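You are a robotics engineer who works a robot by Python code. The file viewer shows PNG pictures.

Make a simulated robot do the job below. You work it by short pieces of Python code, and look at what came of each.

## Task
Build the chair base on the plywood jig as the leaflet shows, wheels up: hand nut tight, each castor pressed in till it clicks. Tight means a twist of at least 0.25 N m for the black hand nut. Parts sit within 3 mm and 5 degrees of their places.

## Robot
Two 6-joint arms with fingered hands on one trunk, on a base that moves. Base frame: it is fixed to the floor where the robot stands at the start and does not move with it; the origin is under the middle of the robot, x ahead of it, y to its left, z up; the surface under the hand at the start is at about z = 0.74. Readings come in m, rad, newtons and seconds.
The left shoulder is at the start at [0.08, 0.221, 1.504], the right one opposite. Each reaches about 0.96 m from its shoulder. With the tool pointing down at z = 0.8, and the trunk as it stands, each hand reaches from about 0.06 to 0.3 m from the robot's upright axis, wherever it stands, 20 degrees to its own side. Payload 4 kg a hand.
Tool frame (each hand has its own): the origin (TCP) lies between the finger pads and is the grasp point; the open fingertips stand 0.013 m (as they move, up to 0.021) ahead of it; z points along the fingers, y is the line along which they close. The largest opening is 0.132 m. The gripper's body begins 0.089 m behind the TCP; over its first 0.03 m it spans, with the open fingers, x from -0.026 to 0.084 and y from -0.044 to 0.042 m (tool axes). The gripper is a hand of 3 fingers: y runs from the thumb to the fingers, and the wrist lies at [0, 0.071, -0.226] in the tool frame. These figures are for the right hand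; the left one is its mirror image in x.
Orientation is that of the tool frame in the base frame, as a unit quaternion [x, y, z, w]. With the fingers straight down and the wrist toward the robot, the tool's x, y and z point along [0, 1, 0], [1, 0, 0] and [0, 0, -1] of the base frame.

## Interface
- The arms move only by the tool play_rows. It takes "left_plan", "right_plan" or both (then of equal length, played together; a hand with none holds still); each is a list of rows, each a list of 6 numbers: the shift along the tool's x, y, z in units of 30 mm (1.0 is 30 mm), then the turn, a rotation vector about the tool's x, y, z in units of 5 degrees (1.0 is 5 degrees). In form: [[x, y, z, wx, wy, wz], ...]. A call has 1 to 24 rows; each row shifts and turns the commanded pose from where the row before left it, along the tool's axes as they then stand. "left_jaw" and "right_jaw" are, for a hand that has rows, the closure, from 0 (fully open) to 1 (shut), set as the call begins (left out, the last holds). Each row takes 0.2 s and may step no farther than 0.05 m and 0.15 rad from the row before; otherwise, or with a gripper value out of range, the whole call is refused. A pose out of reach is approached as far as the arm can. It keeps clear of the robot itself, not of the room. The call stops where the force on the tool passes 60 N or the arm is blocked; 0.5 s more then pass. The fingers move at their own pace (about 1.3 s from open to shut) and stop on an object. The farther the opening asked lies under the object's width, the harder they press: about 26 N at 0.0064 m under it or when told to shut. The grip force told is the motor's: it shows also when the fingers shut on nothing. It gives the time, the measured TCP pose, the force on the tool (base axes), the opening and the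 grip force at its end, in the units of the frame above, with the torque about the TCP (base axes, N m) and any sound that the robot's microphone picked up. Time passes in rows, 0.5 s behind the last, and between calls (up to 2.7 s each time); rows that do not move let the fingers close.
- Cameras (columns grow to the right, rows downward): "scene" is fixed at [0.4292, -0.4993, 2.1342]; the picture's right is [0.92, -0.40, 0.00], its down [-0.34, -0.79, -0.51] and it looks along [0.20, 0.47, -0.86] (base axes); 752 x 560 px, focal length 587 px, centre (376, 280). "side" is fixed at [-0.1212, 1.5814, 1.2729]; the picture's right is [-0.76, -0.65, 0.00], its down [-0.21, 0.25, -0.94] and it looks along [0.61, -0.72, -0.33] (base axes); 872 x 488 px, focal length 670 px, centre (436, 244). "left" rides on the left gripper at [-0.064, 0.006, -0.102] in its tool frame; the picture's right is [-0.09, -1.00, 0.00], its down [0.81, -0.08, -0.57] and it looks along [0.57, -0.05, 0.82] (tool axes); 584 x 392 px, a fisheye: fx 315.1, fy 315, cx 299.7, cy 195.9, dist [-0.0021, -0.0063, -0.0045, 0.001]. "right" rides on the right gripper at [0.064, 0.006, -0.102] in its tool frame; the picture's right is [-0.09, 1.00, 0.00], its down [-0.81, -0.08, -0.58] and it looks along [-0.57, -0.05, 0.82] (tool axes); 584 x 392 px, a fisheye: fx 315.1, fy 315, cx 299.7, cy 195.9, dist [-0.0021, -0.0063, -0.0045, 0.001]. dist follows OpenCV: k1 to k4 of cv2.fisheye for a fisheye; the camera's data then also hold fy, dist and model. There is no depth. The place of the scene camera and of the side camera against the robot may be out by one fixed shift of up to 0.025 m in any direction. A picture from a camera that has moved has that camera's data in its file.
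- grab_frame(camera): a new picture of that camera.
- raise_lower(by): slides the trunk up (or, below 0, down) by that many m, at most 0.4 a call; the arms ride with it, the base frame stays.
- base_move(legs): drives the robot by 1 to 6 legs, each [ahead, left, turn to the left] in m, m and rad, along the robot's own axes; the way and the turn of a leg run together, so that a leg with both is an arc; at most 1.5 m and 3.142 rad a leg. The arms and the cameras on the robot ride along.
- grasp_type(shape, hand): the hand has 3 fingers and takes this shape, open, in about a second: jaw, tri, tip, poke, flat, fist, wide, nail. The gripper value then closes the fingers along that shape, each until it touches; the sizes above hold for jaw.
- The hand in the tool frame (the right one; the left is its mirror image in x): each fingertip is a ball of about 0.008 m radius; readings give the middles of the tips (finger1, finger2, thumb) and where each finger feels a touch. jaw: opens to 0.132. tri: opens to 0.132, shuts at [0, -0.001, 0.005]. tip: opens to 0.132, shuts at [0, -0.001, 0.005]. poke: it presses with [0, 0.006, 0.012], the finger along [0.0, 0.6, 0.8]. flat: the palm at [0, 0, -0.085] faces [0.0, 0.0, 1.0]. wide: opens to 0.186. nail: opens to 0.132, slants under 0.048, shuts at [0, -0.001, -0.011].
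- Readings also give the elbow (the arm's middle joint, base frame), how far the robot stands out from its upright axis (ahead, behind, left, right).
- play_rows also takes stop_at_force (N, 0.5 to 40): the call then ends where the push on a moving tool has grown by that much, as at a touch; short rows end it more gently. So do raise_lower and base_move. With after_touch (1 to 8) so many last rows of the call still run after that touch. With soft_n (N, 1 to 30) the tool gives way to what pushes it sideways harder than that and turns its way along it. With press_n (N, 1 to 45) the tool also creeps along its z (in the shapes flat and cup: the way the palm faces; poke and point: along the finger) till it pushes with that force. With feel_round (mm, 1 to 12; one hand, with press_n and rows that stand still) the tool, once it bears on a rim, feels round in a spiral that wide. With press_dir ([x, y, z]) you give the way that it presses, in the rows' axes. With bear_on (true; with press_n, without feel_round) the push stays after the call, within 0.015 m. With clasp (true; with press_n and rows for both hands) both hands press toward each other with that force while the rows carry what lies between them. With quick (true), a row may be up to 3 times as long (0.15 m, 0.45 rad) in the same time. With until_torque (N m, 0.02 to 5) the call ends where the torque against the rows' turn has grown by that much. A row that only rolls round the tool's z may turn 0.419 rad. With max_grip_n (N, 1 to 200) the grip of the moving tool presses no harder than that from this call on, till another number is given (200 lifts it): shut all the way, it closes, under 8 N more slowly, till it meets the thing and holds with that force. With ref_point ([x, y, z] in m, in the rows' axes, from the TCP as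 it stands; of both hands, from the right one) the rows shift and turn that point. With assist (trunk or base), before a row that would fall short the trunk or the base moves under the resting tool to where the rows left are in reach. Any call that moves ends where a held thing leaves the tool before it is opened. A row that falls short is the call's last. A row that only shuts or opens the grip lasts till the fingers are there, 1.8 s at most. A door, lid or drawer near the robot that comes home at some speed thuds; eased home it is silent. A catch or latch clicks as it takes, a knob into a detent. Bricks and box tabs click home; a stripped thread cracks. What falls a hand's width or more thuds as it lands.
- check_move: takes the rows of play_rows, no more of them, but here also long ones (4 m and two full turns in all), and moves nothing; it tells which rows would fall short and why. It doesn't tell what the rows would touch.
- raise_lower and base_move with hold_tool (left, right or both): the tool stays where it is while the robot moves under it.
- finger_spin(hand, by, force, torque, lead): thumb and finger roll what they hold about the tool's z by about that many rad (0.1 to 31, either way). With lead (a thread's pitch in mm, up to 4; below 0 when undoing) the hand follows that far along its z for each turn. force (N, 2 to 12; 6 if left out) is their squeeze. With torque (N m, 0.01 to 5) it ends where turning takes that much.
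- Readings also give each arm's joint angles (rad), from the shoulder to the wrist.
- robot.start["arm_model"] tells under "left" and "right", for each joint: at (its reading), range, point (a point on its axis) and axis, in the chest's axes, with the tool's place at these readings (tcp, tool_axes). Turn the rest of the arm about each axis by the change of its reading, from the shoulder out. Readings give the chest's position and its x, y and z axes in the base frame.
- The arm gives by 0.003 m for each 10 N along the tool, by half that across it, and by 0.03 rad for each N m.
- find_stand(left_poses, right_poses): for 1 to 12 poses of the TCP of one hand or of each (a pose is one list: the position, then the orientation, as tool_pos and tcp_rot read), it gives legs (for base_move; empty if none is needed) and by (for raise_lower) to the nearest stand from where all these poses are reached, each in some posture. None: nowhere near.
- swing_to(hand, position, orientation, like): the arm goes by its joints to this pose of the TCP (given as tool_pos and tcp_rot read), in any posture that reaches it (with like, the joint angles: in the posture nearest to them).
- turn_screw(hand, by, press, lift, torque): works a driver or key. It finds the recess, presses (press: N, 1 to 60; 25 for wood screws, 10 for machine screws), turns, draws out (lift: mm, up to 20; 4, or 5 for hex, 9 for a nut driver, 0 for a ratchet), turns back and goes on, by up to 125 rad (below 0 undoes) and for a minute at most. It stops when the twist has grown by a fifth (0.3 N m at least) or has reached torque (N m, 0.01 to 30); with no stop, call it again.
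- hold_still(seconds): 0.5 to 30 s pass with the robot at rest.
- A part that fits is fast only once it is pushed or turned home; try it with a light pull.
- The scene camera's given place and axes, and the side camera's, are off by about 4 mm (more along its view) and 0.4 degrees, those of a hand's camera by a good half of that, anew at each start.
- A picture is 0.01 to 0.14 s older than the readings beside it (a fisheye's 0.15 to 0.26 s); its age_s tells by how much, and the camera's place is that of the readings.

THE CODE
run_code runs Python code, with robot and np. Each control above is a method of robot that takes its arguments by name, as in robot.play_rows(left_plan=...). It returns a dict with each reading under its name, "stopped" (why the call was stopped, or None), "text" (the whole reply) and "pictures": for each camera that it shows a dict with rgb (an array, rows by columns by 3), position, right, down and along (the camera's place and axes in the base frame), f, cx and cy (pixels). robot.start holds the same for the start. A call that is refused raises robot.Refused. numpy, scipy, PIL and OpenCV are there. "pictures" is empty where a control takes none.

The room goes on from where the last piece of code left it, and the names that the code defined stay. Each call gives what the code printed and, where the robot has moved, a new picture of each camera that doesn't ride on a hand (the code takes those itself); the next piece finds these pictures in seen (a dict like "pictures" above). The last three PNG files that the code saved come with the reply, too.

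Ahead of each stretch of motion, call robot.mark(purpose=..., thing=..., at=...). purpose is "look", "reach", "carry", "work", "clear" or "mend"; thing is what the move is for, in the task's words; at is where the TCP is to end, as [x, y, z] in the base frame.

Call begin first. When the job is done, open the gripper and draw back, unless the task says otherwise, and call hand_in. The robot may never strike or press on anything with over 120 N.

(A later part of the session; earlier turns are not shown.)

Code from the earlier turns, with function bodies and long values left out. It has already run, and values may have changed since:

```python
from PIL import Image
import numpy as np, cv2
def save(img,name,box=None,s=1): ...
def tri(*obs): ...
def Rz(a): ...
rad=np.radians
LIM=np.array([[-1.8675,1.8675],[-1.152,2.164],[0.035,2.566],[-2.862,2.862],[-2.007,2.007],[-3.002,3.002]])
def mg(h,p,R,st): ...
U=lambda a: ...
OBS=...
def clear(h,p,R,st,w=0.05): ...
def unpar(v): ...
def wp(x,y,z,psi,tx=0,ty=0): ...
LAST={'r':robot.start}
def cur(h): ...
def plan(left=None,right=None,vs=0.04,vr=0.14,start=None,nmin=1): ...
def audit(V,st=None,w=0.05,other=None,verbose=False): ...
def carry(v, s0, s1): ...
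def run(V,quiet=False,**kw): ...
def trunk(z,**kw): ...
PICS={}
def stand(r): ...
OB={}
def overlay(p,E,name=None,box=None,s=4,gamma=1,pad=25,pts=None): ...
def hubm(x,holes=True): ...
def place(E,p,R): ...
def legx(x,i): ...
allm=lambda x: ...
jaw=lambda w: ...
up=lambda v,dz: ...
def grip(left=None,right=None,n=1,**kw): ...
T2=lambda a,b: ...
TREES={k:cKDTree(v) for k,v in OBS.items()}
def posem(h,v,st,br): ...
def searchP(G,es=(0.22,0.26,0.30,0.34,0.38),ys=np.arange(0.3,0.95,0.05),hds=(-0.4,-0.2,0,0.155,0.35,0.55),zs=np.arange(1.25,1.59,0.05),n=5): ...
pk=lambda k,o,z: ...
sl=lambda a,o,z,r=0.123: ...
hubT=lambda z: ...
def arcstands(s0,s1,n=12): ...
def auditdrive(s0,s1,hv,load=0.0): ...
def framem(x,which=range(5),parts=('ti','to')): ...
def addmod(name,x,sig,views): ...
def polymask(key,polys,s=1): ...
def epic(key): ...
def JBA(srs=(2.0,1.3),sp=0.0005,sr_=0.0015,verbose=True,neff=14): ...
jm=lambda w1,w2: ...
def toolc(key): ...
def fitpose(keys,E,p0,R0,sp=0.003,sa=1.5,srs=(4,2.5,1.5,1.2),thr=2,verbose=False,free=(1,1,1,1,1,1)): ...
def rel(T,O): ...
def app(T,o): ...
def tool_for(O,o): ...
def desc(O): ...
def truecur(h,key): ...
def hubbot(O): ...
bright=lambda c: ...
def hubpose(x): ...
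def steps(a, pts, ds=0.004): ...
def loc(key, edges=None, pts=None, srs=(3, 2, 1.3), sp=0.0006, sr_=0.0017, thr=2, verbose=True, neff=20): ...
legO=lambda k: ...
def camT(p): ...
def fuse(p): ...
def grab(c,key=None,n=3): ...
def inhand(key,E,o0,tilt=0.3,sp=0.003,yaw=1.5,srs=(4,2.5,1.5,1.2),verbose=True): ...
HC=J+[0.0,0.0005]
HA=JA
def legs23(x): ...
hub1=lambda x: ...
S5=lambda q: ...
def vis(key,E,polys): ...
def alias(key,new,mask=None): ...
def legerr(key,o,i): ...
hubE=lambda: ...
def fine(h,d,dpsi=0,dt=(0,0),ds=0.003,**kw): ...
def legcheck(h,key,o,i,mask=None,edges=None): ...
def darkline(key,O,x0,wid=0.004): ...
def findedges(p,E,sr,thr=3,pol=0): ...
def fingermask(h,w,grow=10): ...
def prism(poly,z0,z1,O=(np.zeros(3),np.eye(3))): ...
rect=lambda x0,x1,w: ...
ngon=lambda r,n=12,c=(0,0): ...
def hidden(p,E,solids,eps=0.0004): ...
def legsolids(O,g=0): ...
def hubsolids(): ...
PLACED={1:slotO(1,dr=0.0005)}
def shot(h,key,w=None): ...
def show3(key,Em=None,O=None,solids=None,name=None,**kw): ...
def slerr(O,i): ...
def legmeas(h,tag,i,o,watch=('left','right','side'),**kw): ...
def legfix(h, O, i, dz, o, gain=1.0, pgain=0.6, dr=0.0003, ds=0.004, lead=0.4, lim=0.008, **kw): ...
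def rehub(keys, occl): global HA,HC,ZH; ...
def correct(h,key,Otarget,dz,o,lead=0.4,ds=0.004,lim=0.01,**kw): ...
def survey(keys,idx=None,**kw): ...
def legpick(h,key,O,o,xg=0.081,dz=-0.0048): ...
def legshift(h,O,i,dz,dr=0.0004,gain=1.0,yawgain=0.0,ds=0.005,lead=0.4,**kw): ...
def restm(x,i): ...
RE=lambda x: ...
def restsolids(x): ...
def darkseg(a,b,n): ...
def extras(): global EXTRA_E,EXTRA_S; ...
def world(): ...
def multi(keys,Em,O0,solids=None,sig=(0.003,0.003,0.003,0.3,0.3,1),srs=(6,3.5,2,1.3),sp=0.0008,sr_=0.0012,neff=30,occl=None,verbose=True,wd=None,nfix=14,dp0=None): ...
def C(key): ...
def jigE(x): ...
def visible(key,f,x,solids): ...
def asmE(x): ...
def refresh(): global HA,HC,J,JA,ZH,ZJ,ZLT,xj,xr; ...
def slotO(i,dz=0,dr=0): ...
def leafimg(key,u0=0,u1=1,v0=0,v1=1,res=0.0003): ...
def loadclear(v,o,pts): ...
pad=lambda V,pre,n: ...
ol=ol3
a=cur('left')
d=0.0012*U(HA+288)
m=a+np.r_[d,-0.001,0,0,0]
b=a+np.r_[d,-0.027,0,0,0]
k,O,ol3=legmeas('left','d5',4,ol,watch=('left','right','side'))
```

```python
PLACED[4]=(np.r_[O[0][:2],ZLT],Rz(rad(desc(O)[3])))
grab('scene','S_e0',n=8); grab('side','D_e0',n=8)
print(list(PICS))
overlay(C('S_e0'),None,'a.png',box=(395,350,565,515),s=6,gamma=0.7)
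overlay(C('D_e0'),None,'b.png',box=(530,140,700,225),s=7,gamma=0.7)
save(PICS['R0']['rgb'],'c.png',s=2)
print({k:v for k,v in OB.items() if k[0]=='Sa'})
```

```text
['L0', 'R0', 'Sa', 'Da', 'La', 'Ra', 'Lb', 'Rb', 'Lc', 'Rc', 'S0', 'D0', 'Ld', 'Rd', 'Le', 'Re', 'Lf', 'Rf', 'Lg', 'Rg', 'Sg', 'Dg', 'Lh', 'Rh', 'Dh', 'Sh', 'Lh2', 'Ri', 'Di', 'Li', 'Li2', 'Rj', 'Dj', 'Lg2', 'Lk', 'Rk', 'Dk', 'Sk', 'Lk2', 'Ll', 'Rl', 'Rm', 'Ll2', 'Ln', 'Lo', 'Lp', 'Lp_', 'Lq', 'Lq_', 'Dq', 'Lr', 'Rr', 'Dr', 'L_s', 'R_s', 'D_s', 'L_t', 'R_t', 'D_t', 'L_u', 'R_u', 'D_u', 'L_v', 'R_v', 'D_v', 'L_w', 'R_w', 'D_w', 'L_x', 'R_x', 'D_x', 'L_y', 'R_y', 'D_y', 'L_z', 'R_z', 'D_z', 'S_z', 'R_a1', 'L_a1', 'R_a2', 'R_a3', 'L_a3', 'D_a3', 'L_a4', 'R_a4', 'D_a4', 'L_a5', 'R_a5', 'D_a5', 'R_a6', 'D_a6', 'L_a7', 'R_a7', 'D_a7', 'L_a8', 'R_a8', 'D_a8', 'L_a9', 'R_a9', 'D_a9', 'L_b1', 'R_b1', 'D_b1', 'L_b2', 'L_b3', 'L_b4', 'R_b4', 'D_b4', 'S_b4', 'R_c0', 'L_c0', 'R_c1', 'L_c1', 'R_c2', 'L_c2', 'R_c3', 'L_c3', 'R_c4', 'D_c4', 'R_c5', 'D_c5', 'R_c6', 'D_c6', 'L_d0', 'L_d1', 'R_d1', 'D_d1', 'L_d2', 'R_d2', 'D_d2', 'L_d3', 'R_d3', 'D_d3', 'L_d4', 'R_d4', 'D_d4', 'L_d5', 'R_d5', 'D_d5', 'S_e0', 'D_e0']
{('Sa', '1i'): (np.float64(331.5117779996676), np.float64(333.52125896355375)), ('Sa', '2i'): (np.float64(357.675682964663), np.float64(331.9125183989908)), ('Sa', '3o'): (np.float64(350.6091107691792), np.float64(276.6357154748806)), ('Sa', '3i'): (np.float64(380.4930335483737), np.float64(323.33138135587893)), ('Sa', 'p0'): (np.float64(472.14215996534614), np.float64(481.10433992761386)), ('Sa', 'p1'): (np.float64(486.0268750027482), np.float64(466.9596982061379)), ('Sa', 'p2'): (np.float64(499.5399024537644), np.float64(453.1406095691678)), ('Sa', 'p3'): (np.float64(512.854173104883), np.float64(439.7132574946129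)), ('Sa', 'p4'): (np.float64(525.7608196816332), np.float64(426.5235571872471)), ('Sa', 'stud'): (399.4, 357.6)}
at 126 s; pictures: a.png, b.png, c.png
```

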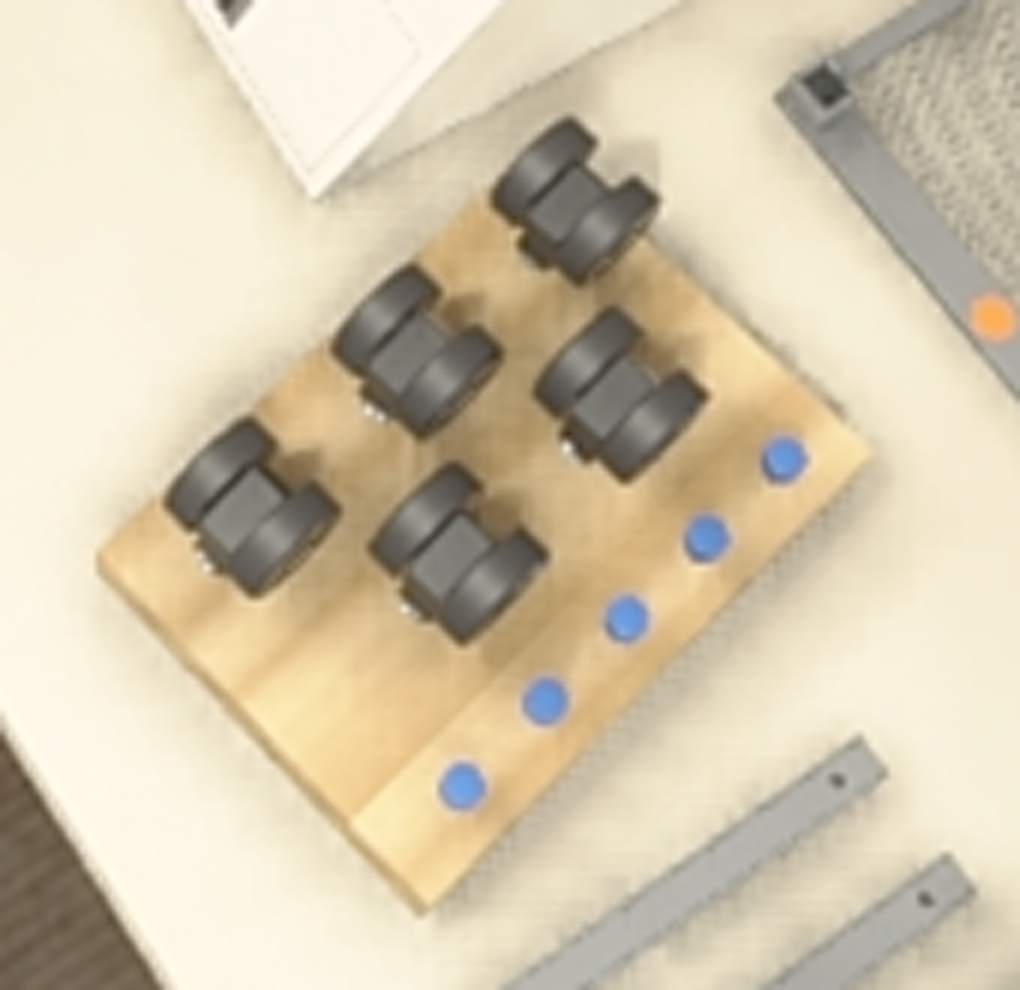

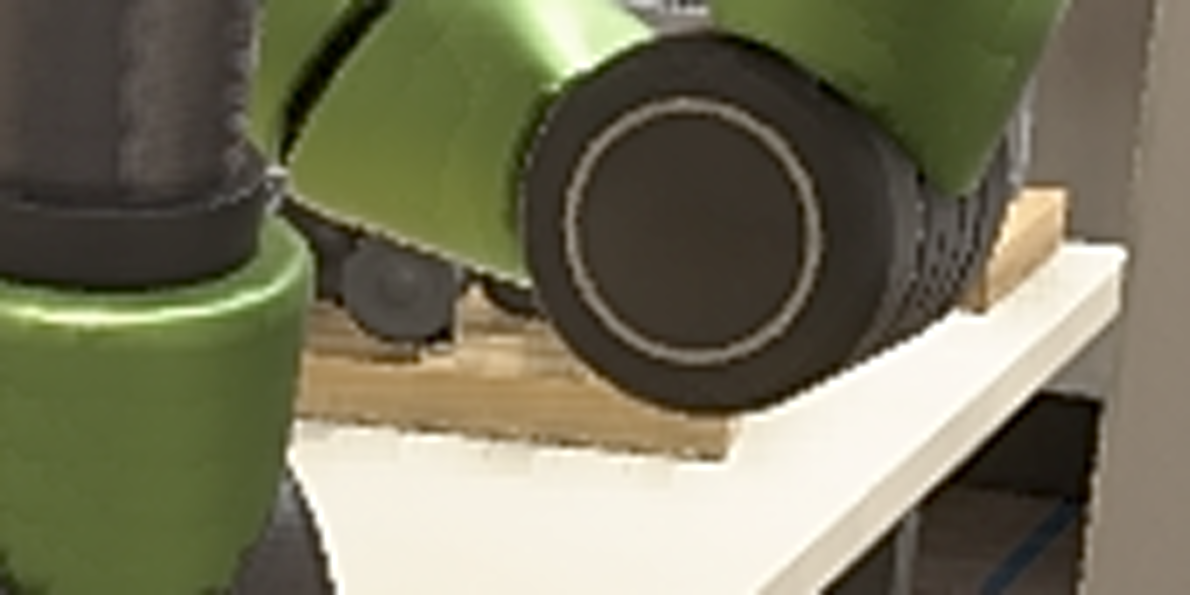

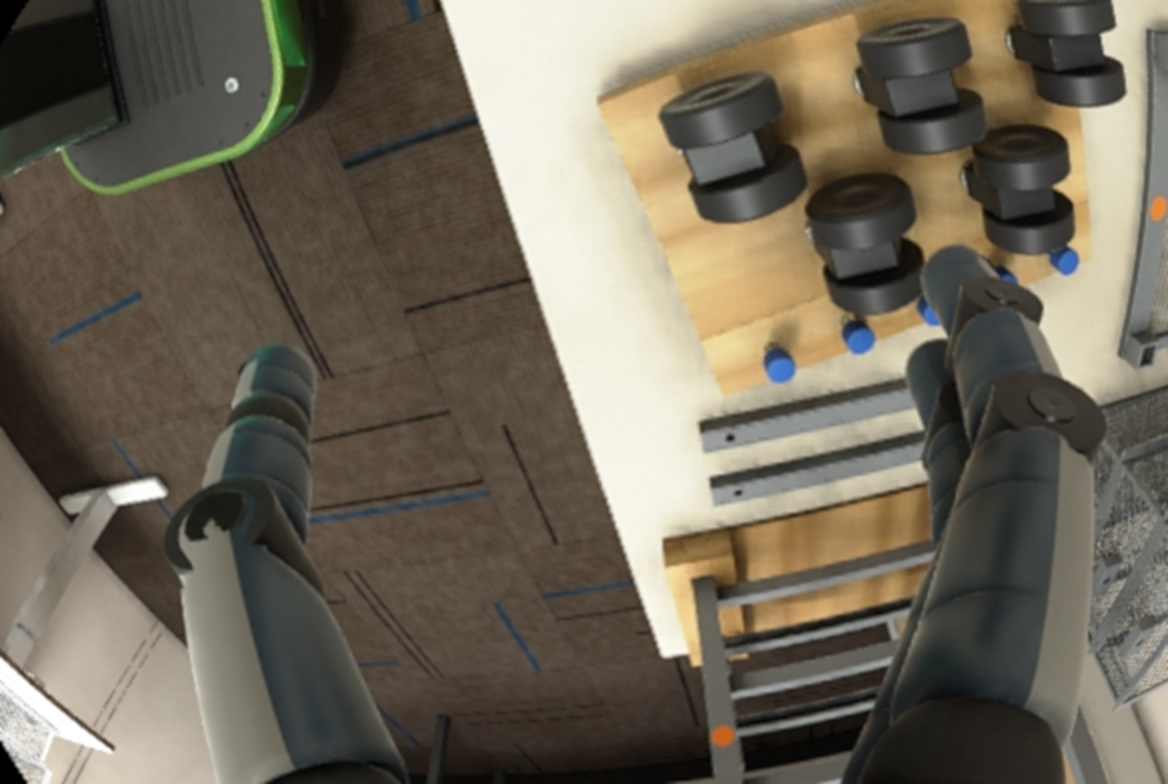

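```python
ims=[overlay(C('R0'),None,None,box=(365,115,550,205),s=7,gamma=0.7)]
Image.fromarray(ims[0]).save('a.png')
for k in ['Ra','Rb','Rc']:
    print(k,PICS[k]['tool'][0])
overlay(C('Rc'),None,'b.png',box=(0,0,584,392),s=2,gamma=0.7)
overlay(C('S_e0'),None,'c.png',box=(385,80,545,270),s=6,gamma=1.2)
```

```text
Ra [0.5177 0.1099 0.9546]
Rb [ 0.7026 -0.0083  0.9552]
Rc [ 0.703  -0.0096  0.9018]
at 126 s; pictures: a.png, b.png, c.png
```

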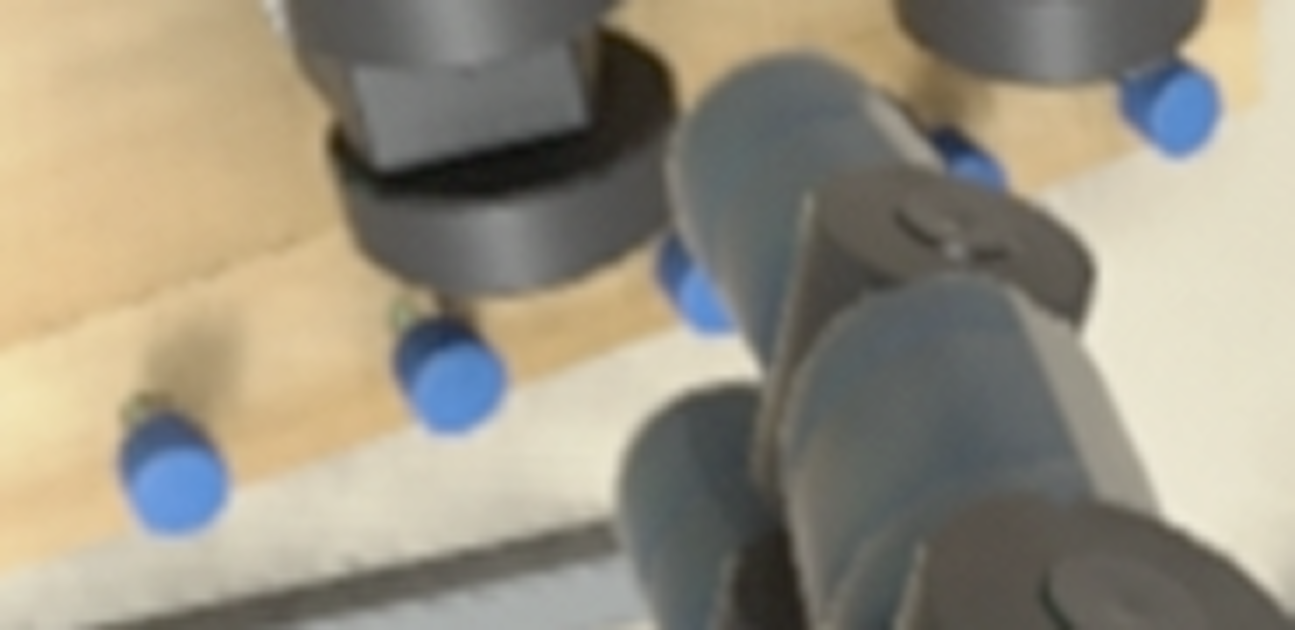

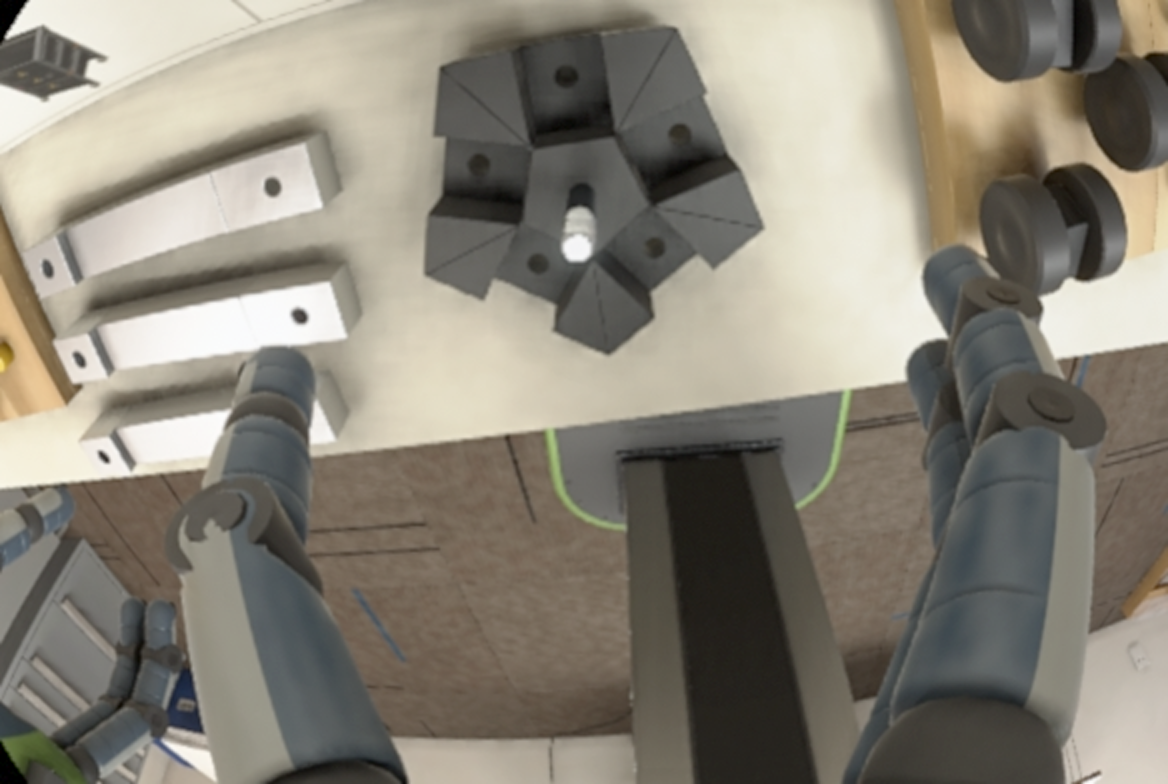

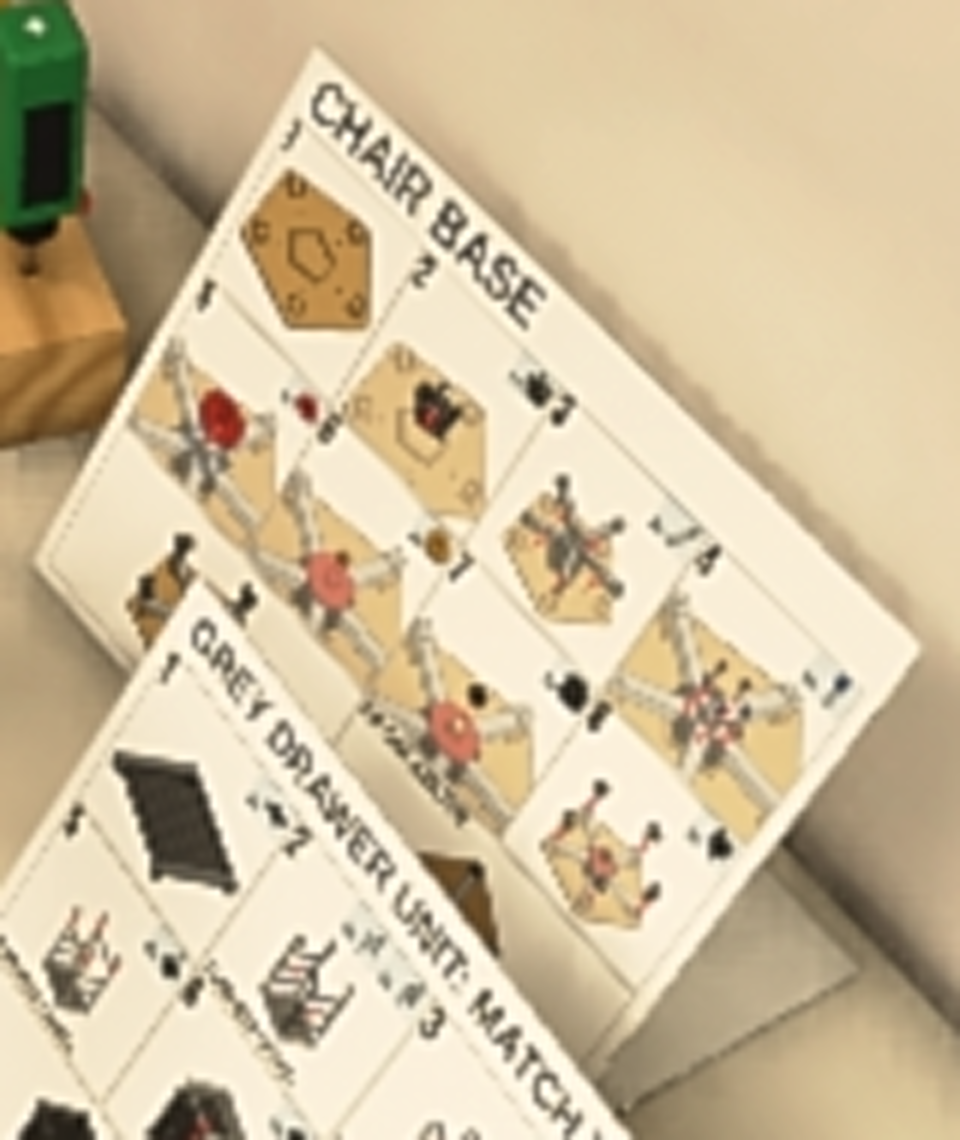

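```python
S=C('S_e0'); R0=C('R0')
r0=lambda u,v:(365+u/7,115+v/7)
s0=lambda u,v:(395+u/6,350+v/6)
for a,b in (((462,786),(178,490)),((546,701),(453,388)),((783,457),(1180,113))):
    print(tri((S,*s0(*a)),(R0,*r0(*b))))
print('castor body tops')
for a,b in (((250,510),(728,158)),((418,355),(922,92)),((574,203),(1072,53)),((456,555),(864,255)),((618,396),(1025,201))):
    print(tri((S,*s0(*a)),(R0,b[0]/2,b[1]/2)))
print('tray corners')
for a,b in (((97,556),(598,99)),((426,905),(722,393)),((872,450),(1091,258))):
    print(tri((S,*s0(*a)),(R0,b[0]/2,b[1]/2)))
```

```text
(array([ 0.7338, -0.3114,  0.7898]), array([0.0001, 0.0001]))
(array([ 0.7763, -0.2968,  0.7896]), array([0.0003, 0.0003]))
(array([ 0.9037, -0.2526,  0.7903]), array([0.0004, 0.0004]))
castor body tops
(array([ 0.7025, -0.1944,  0.8104]), array([0.0008, 0.0008]))
(array([ 0.7896, -0.1655,  0.8046]), array([0.001, 0.001]))
(array([ 0.8748, -0.1361,  0.8035]), array([0.002, 0.002]))
(array([ 0.7654, -0.2398,  0.809 ]), array([0.0011, 0.0011]))
(array([ 0.8503, -0.2115,  0.8095]), array([0.0016, 0.0016]))
tray corners
(array([ 0.6519, -0.175 ,  0.7573]), array([0.0004, 0.0004]))
(array([ 0.7071, -0.3403,  0.7661]), array([0.0001, 0.0001]))
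(array([ 0.9452, -0.2598,  0.7674]), array([0.0002, 0.0002]))
at 126 s; pictures: none, as the robot has not moved
```

```python
PIN=[np.array([0.7338,-0.3114,0.790])+k*np.array([0.04248,0.0147,0]) for k in range(5)]
CB=np.array([(0.7025,-0.1944),(0.7896,-0.1655),(0.8748,-0.1361),(0.7654,-0.2398),(0.8503,-0.2115)])
HOLE=lambda i:np.r_[HC+0.043*U(HA+72*i),ZLT]
print(LIM)
G=[('right',wp(*PIN[0],-150),-1),('right',wp(*PIN[2],-150),-1),('left',wp(*PIN[1],-150),-1),('left',wp(*PIN[3],-150),-1),('right',up(wp(*PIN[0],-150),0.11),-1),('left',up(wp(*PIN[1],-150),0.11),-1)]
print([posem(h,cur(h),stand(LAST['r']),b) for h in ('left','right') for b in (1,-1)])
searchP(G,es=(0.24,0.28,0.32,0.36),ys=np.arange(-0.5,0.01,0.05),hds=(-0.4,-0.2,-0.1,0,0.155),zs=(1.3,1.35,1.4,1.45),n=12)
```

```text
[[-1.8675  1.8675]
 [-1.152   2.164 ]
 [ 0.035   2.566 ]
 [-2.862   2.862 ]
 [-2.007   2.007 ]
 [-3.002   3.002 ]]
[-1, np.float64(0.6074917078565099), -1, np.float64(0.45871500968012335)]
0.34 0.36 [ 0.21 -0.1  -0.4   1.4 ] [0.52 0.41 0.51 0.36 0.39 0.34]
0.33 0.32 [ 0.25 -0.1  -0.4   1.45] [0.58 0.42 0.46 0.33 0.43 0.38]
0.32 0.24 [ 0.339 -0.15   0.155  1.4  ] [0.44 0.33 0.52 0.39 0.32 0.32]
0.32 0.32 [ 0.258 -0.15  -0.4    1.45 ] [0.44 0.43 0.59 0.48 0.32 0.37]
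0.32 0.28 [ 0.291 -0.1   -0.4    1.45 ] [0.57 0.53 0.53 0.44 0.43 0.32]
0.31 0.24 [ 0.331 -0.1   -0.2    1.45 ] [0.58 0.49 0.47 0.37 0.44 0.31]
0.31 0.28 [ 0.291 -0.1   -0.1    1.4  ] [0.52 0.44 0.45 0.31 0.39 0.31]
0.31 0.24 [ 0.339 -0.15   0.     1.45 ] [0.43 0.34 0.49 0.37 0.31 0.37]
0.3 0.32 [ 0.243 -0.05  -0.4    1.4  ] [0.62 0.52 0.44 0.31 0.48 0.3 ]
0.3 0.28 [ 0.299 -0.15  -0.4    1.45 ] [0.42 0.39 0.56 0.57 0.3  0.31]
0.3 0.32 [ 0.258 -0.15  -0.2    1.45 ] [0.42 0.39 0.46 0.3  0.3  0.43]
0.3 0.28 [ 0.299 -0.15  -0.1    1.45 ] [0.41 0.36 0.47 0.34 0.3  0.4 ]
at 126 s; pictures: none, as the robot has not moved
```

```python
H=lambda i,psi,dz=0.012:wp(*HOLE(i)+[0,0,dz],psi)
G=[('left',H(2,-140),-1),('right',H(4,-130),-1),('left',H(1,-150),-1),('right',H(0,-110),-1),('left',H(2,-140,0.11),-1),('right',H(4,-130,0.11),-1),('left',H(1,-150,0.11),-1)]
searchP(G,es=(0.24,0.28,0.32,0.36),ys=np.arange(0.55,0.96,0.05),hds=(-0.4,-0.2,-0.1,0,0.155,0.3),zs=(1.35,1.4,1.45),n=14)
```

```text
0.46 0.32 [0.102 0.85  0.155 1.45 ] [0.52 0.67 0.47 0.6  0.46 0.53 0.64]
0.45 0.28 [0.143 0.85  0.3   1.45 ] [0.53 0.67 0.49 0.76 0.45 0.53 0.63]
0.45 0.36 [0.07  0.8   0.155 1.45 ] [0.51 0.59 0.45 0.47 0.54 0.46 0.65]
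0.43 0.32 [0.11 0.8  0.3  1.45] [0.52 0.56 0.46 0.66 0.53 0.43 0.66]
0.42 0.32 [0.11 0.8  0.   1.45] [0.67 0.55 0.65 0.47 0.45 0.42 0.61]
0.42 0.32 [0.11  0.8   0.155 1.45 ] [0.61 0.54 0.56 0.58 0.48 0.42 0.65]
0.42 0.36 [0.062 0.85  0.155 1.4  ] [0.53 0.63 0.48 0.6  0.42 0.5  0.59]
0.42 0.32 [0.102 0.85  0.    1.45 ] [0.61 0.64 0.58 0.5  0.42 0.53 0.59]
0.42 0.36 [0.07 0.8  0.3  1.4 ] [0.53 0.53 0.46 0.67 0.48 0.42 0.63]
0.41 0.32 [0.102 0.85  0.3   1.4  ] [0.54 0.62 0.49 0.71 0.41 0.49 0.58]
0.41 0.32 [0.095 0.9   0.    1.45 ] [0.51 0.64 0.48 0.51 0.41 0.63 0.58]
0.41 0.36 [0.07  0.8   0.155 1.4  ] [0.62 0.52 0.56 0.58 0.43 0.41 0.59]
0.4 0.28 [0.151 0.8   0.3   1.45 ] [0.62 0.51 0.57 0.74 0.47 0.4  0.64]
0.4 0.32 [ 0.102  0.85  -0.1    1.45 ] [0.62 0.58 0.63 0.42 0.4  0.53 0.57]
at 126 s; pictures: none, as the robot has not moved
```

```python
TS=np.array([0.31,-0.12,-0.1,1.43]); JS=np.array([0.115,0.82,0.0,1.43])
# castors as obstacles
def castpts(c,ang=19):
    P=[]
    for s in (-0.025,-0.012,0.012,0.025):
        for th in np.arange(0,360,20):
            for rr in (0.012,0.025):
                P.append(np.r_[c+(0.010+rr*np.cos(rad(th)))*U(ang)+s*U(ang+90),0.80+rr*np.sin(rad(th))])
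    return np.array(P)
from scipy.spatial import cKDTree
CAST={i:castpts(c) for i,c in enumerate(CB)}
def settree(name,P):
    if P is None or len(P)==0: TREES.pop(name,None); OBS.pop(name,None)
    else: OBS[name]=P; TREES[name]=cKDTree(P)
settree('castors',np.vstack(list(CAST.values())))
overlay(C('R0'),np.c_[OBS['castors'],OBS['castors']*0],'a.png',s=4,gamma=0.7)
for v in (wp(0.66,0,0.9,-165),wp(0.70,0,0.9,-160),wp(0.72,-0.02,0.88,-160),wp(0.70,0.02,0.88,-150)):
    print('L',v,mg('left',*unpar(v),TS),clear('left',*unpar(v),TS))
for v in (wp(0.734,-0.311,0.88,-150),wp(0.734,-0.311,0.86,-150),wp(0.734,-0.311,0.79,-150),wp(0.734,-0.311,0.79,-140),wp(0.734,-0.311,0.79,-160)):
    print('R',v,mg('right',*unpar(v),TS),clear('right',*unpar(v),TS,0.03))
for k in range(5):
  for psi in (-170,-161,-150,-140):
    v=wp(*PIN[k],psi); print(k,psi,[ (round(mg(h,*unpar(v),TS),2),round(clear(h,*unpar(v),TS,0.028)[0],3),clear(h,*unpar(v),TS,0.028)[1]) for h in ('left','right')])
```

```text
L [   0.66    0.      0.9  -165.      0.      0.  ] 0.6538456497030096 (np.float64(0.1522552755619112), 'leafD')
L [   0.7    0.     0.9 -160.     0.     0. ] 0.612525582845306 (np.float64(0.11813737137486442), 'leafD')
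L [   0.72   -0.02    0.88 -160.      0.      0.  ] 0.6373529043832125 (np.float64(0.09297204647765134), 'leafD')
L [   0.7     0.02    0.88 -150.      0.      0.  ] 0.5994624214187811 (np.float64(0.10809806099945794), 'leafD')
R [   0.734   -0.311    0.88  -150.       0.       0.   ] 0.38941409520936787 (np.float64(0.057229769042100274), 'castors')
R [   0.734   -0.311    0.86  -150.       0.       0.   ] 0.41109100975561397 (np.float64(0.042501531153494664), 'castors')
R [   0.734   -0.311    0.79  -150.       0.       0.   ] 0.49448966352735013 (np.float64(0.014707384046384131), 'castors')
R [   0.734   -0.311    0.79  -140.       0.       0.   ] 0.7101122945832485 (np.float64(0.010484986169921896), 'castors')
R [   0.734   -0.311    0.79  -160.       0.       0.   ] 0.24913048746039168 (np.float64(0.019683470538525996), 'castors')
0 -170 [(np.float64(0.57), np.float64(0.025), 'castors'), (np.float64(-0.02), np.float64(0.025), 'castors')]
0 -161 [(np.float64(0.54), np.float64(0.021), 'castors'), (np.float64(0.22), np.float64(0.021), 'castors')]
0 -150 [(np.float64(0.5), np.float64(0.016), 'castors'), (np.float64(0.5), np.float64(0.016), 'castors')]
0 -140 [(np.float64(0.43), np.float64(0.012), 'castors'), (np.float64(0.71), np.float64(0.012), 'castors')]
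1 -170 [(np.float64(0.54), np.float64(0.014), 'castors'), (np.float64(-0.06), np.float64(0.014), 'castors')]
1 -161 [(np.float64(0.51), np.float64(0.018), 'castors'), (np.float64(0.18), np.float64(0.018), 'castors')]
1 -150 [(np.float64(0.47), np.float64(0.014), 'castors'), (np.float64(0.45), np.float64(0.014), 'castors')]
1 -140 [(np.float64(0.43), np.float64(0.009), 'castors'), (np.float64(0.66), np.float64(0.009), 'castors')]
2 -170 [(np.float64(0.5), np.float64(0.003), 'castors'), (np.float64(-0.09), np.float64(0.003), 'castors')]
2 -161 [(np.float64(0.46), np.float64(0.007), 'castors'), (np.float64(0.14), np.float64(0.007), 'castors')]
2 -150 [(np.float64(0.42), np.float64(0.013), 'castors'), (np.float64(0.41), np.float64(0.013), 'castors')]
2 -140 [(np.float64(0.37), np.float64(0.011), 'castors'), (np.float64(0.63), np.float64(0.011), 'castors')]
3 -170 [(np.float64(0.43), np.float64(0.013), 'castors'), (np.float64(-0.12), np.float64(0.013), 'castors')]
3 -161 [(np.float64(0.4), np.float64(0.014), 'castors'), (np.float64(0.12), np.float64(0.014), 'castors')]
3 -150 [(np.float64(0.35), np.float64(0.013), 'castors'), (np.float64(0.39), np.float64(0.013), 'castors')]
3 -140 [(np.float64(0.29), np.float64(0.008), 'castors'), (np.float64(0.62), np.float64(0.008), 'castors')]
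4 -170 [(np.float64(0.35), np.float64(0.002), 'castors'), (np.float64(-0.14), np.float64(0.002), 'castors')]
4 -161 [(np.float64(0.31), np.float64(0.006), 'castors'), (np.float64(0.1), np.float64(0.006), 'castors')]
4 -150 [(np.float64(0.24), np.float64(0.012), 'castors'), (np.float64(0.39), np.float64(0.012), 'castors')]
4 -140 [(np.float64(0.15), np.float64(0.018), 'castors'), (np.float64(0.58), np.float64(0.018), 'castors')]
at 126 s; pictures: a.png
```

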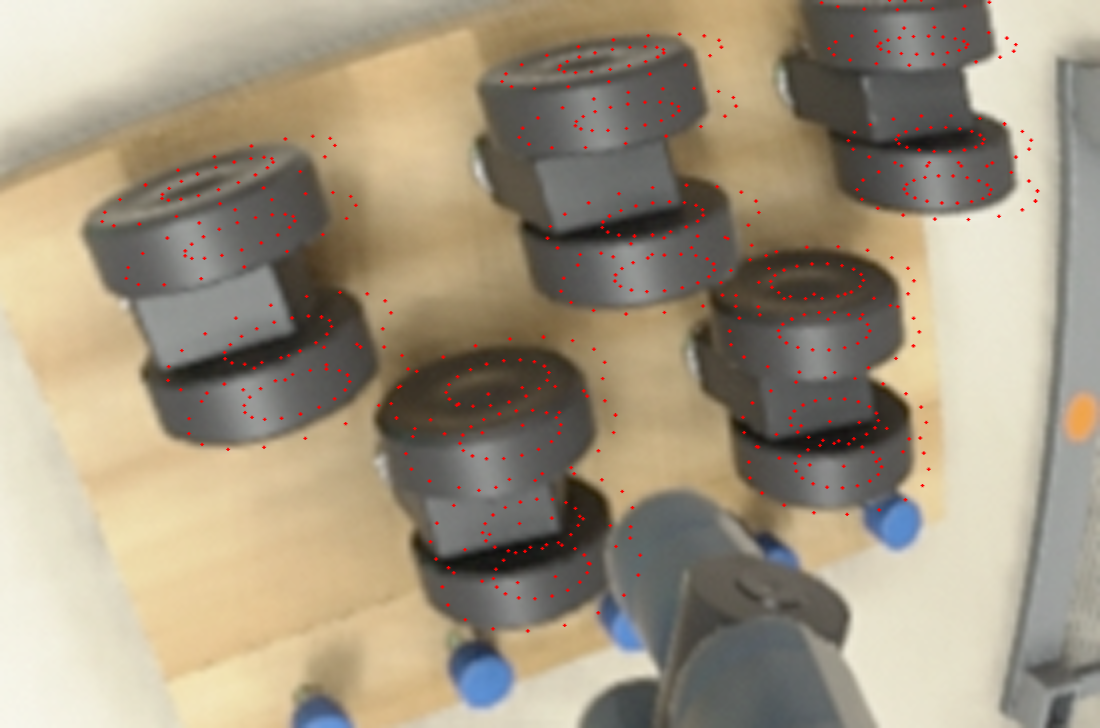

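```python
CAST={i:castpts(c-0.005*U(19)) for i,c in enumerate(CB)}; settree('castors',np.vstack(list(CAST.values())))
s0=stand(LAST['r']); s1=s0.copy(); s1[3]=1.43
WL=wp(0.70,0.0,0.89,-160); WR=wp(0.734,-0.311,0.875,-150)
tL=carry(WL,TS,s1); tR=carry(WR,TS,s1); print(tL,tR)
aL=carry(cur('left'),s0,s1); aR=carry(cur('right'),s0,s1)
V=plan(left=[wp(0.665,0.735,0.89,-156),tL],right=[tR],start={'left':aL,'right':aR}); audit(V,s1)
auditdrive(s1,TS,{'left':tL,'right':tR})
print(V['left'].round(3))
```

```text
[   0.6039    0.768     0.89   -160.0329    0.        0.    ] [   0.6377    0.457     0.875  -150.0329    0.        0.    ]
left: 6 rows, joint margin 0.37 (row 6, joint 2), max step 0.10, clear 0.209 green (row 0), end q [-0.38 -0.34  2.19 -0.51 -1.37 -2.33]
right: 6 rows, joint margin 0.39 (row 6, joint 5), max step 0.10, clear 0.136 leafD (row 0), end q [-0.1  -0.2   2.03  0.35 -1.23  2.61]
   arm gap 0.108 (row 0)
left drive clear (np.float64(0.11324894987749215), 'leafD') tcp to obstacles 0.143
right drive clear (np.float64(0.03727044928625013), 'castors') tcp to obstacles 0.033
  base to table leg 0.036 edge 0.242
[[   0.708    0.712    0.863 -152.93    -0.608    0.104]
 [   0.701    0.716    0.87  -153.449   -0.456    0.078]
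 [   0.685    0.724    0.883 -154.604   -0.159    0.027]
 [   0.66     0.738    0.89  -156.365    0.       0.   ]
 [   0.633    0.752    0.89  -158.143    0.       0.   ]
 [   0.613    0.763    0.89  -159.438    0.       0.   ]
 [   0.604    0.768    0.89  -160.033    0.       0.   ]]
at 126 s; pictures: none, as the robot has not moved
```

```python
robot.mark(purpose='clear',thing='leg',at=[float(x) for x in aL[:3]])
r=grip(left=jaw(0.05),n=1)
r=trunk(1.43)
shot('left','L_e1'); shot('right','R_e1'); grab('side','D_e1')
robot.mark(purpose='reach',thing='blue pin',at=[float(x) for x in PIN[0]])
s1=stand(LAST['r']); tL=carry(WL,TS,s1); tR=carry(WR,TS,s1)
V=plan(left=[wp(0.665,0.735,0.89,-156),tL],right=[tR]); audit(V)
r=run(V,left_jaw=jaw(0.03),right_jaw=jaw(0.03))
shot('left','L_e2'); shot('right','R_e2'); grab('side','D_e2'); grab('scene','S_e2')
show3('L_e2',name='a.png',box=(0,0,584,392),s=2,gamma=0.7)
show3('D_e2',name='b.png',box=(250,220,540,400),s=4,gamma=0.8)
```

```text
left [   0.7082    0.7123    0.7847 -152.832    -0.6087    0.1031] F [-0.5, 0.4, -0.6] T [0.03, 0.04, 0.02] w 0.0497 g 0.2
  stand [ 0.2136  0.6483 -0.1005  1.3519] t 127.1 ["left joints allow a turn about the tool's z of: [0.698, -1.047]"]
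  tips [[-0.0119, 0.0329, 0.0053], [0.0122, 0.0332, 0.0055], [0.0002, -0.0331, 0.0044]]
left [   0.7086    0.7132    0.8622 -152.832    -0.6087    0.1031] F [0.2, -1.0, 0.6] T [-0.03, -0.04, -0.05] w 0.0502 g 0.2
right [   0.7514    0.4884    0.9782 -135.0282   -0.0801    0.4052] F [0.0, -0.5, 0.0] T [0.01, -0.02, -0.03] w 0.0505 g 0.1
  stand [ 0.2144  0.6478 -0.1006  1.429 ] t 128.8 []
left: 6 rows, joint margin 0.37 (row 6, joint 2), max step 0.10, clear 0.209 green (row 0), end q [-0.38 -0.34  2.19 -0.51 -1.37 -2.33]
right: 6 rows, joint margin 0.39 (row 6, joint 5), max step 0.10, clear 0.135 leafD (row 0), end q [-0.1  -0.2   2.03  0.35 -1.23  2.61]
   arm gap 0.109 (row 0)
left [   0.6037    0.767     0.8903 -159.7962    0.2164   -0.2907] F [-0.8, 0.8, -0.7] T [-0.04, -0.02, 0.0] w 0.029 g 0.0
right [   0.6341    0.4573    0.8748 -149.845    -0.1414    0.2136] F [-0.6, 0.4, 0.1] T [-0.02, 0.04, 0.0] w 0.0299 g 0.0
  stand [ 0.2139  0.6486 -0.1006  1.4288] t 130.6 ["left joints allow a turn about the tool's z of: [0.524, -0.873]", "right joints allow a turn about the tool's z of: [0.175, -1.222]"]
at 131 s; pictures: scene, side, a.png, b.png
```

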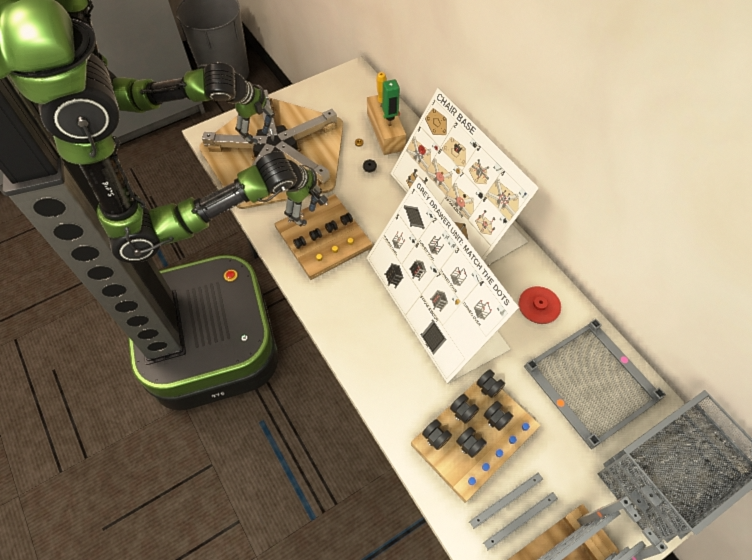

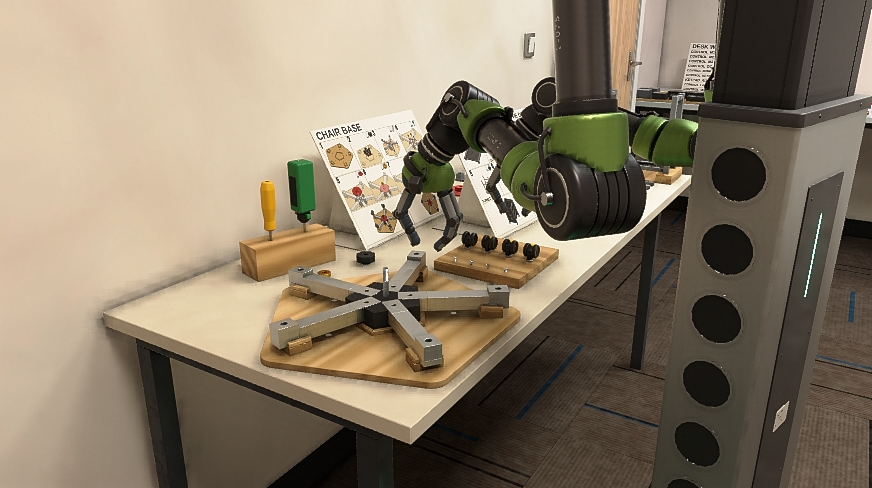

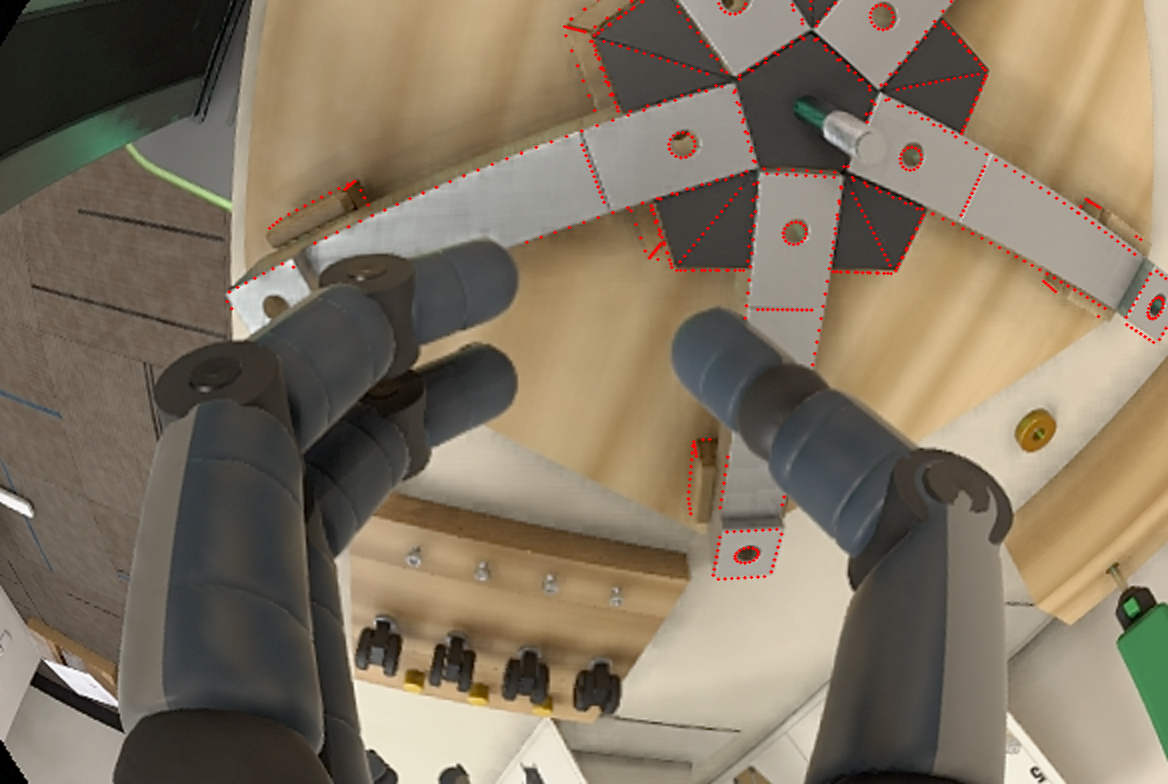

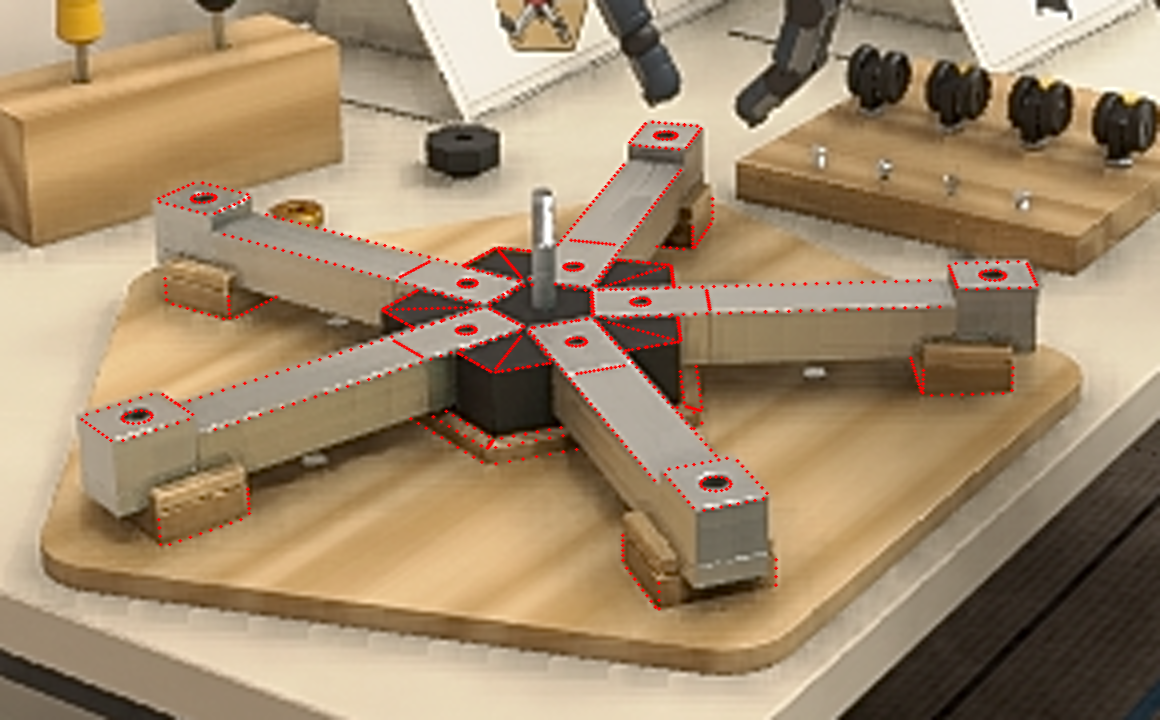

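```python
P_old=dict(PLACED); HC_old=HC.copy(); HA_old=HA
survey(['L_e2','D_e2'])
print(HC,HA,HC_old)
overlay(C('L_e2'),None,'a.png',box=(290,0,510,150),s=6,gamma=0.7)
show3('L_e2',name='b.png',box=(290,0,510,150),s=6,gamma=0.7)
```

```text
multi [ 0.6511  0.8244  0.7902  9.2773 -0.0034 -0.0006] sd [0.15 0.13 0.17] {'L_e2': [-0.6, -0.7, 0.2], 'D_e2': [-0.3, -0.1, -0.3]} [('L_e2', 0, 24, 0.2), ('L_e2', 1, 120, 0.4), ('D_e2', 0, 61, 0.22), ('D_e2', 1, 134, 0.17)]
hub - frame [-0.6348  0.3594] 0.33801998809905953
2 leg vs slot: radial -1.0 lateral -0.5 up -0.4 | far end lateral 1.2 up -0.4 | roll 0.0
3 leg vs slot: radial -1.2 lateral 0.6 up -0.4 | far end lateral 0.9 up -0.4 | roll 0.0
1 leg vs slot: radial -0.7 lateral -0.7 up -0.4 | far end lateral 0.0 up -0.4 | roll -0.0
0 leg vs slot: radial -0.4 lateral 0.1 up -0.4 | far end lateral 1.0 up -0.4 | roll 0.0
4 leg vs slot: radial 0.6 lateral 0.1 up -0.5 | far end lateral -0.6 up -0.5 | roll 0.0
[0.6511 0.8244] 9.2773 [0.6518 0.8242]
at 131 s; pictures: a.png, b.png
```

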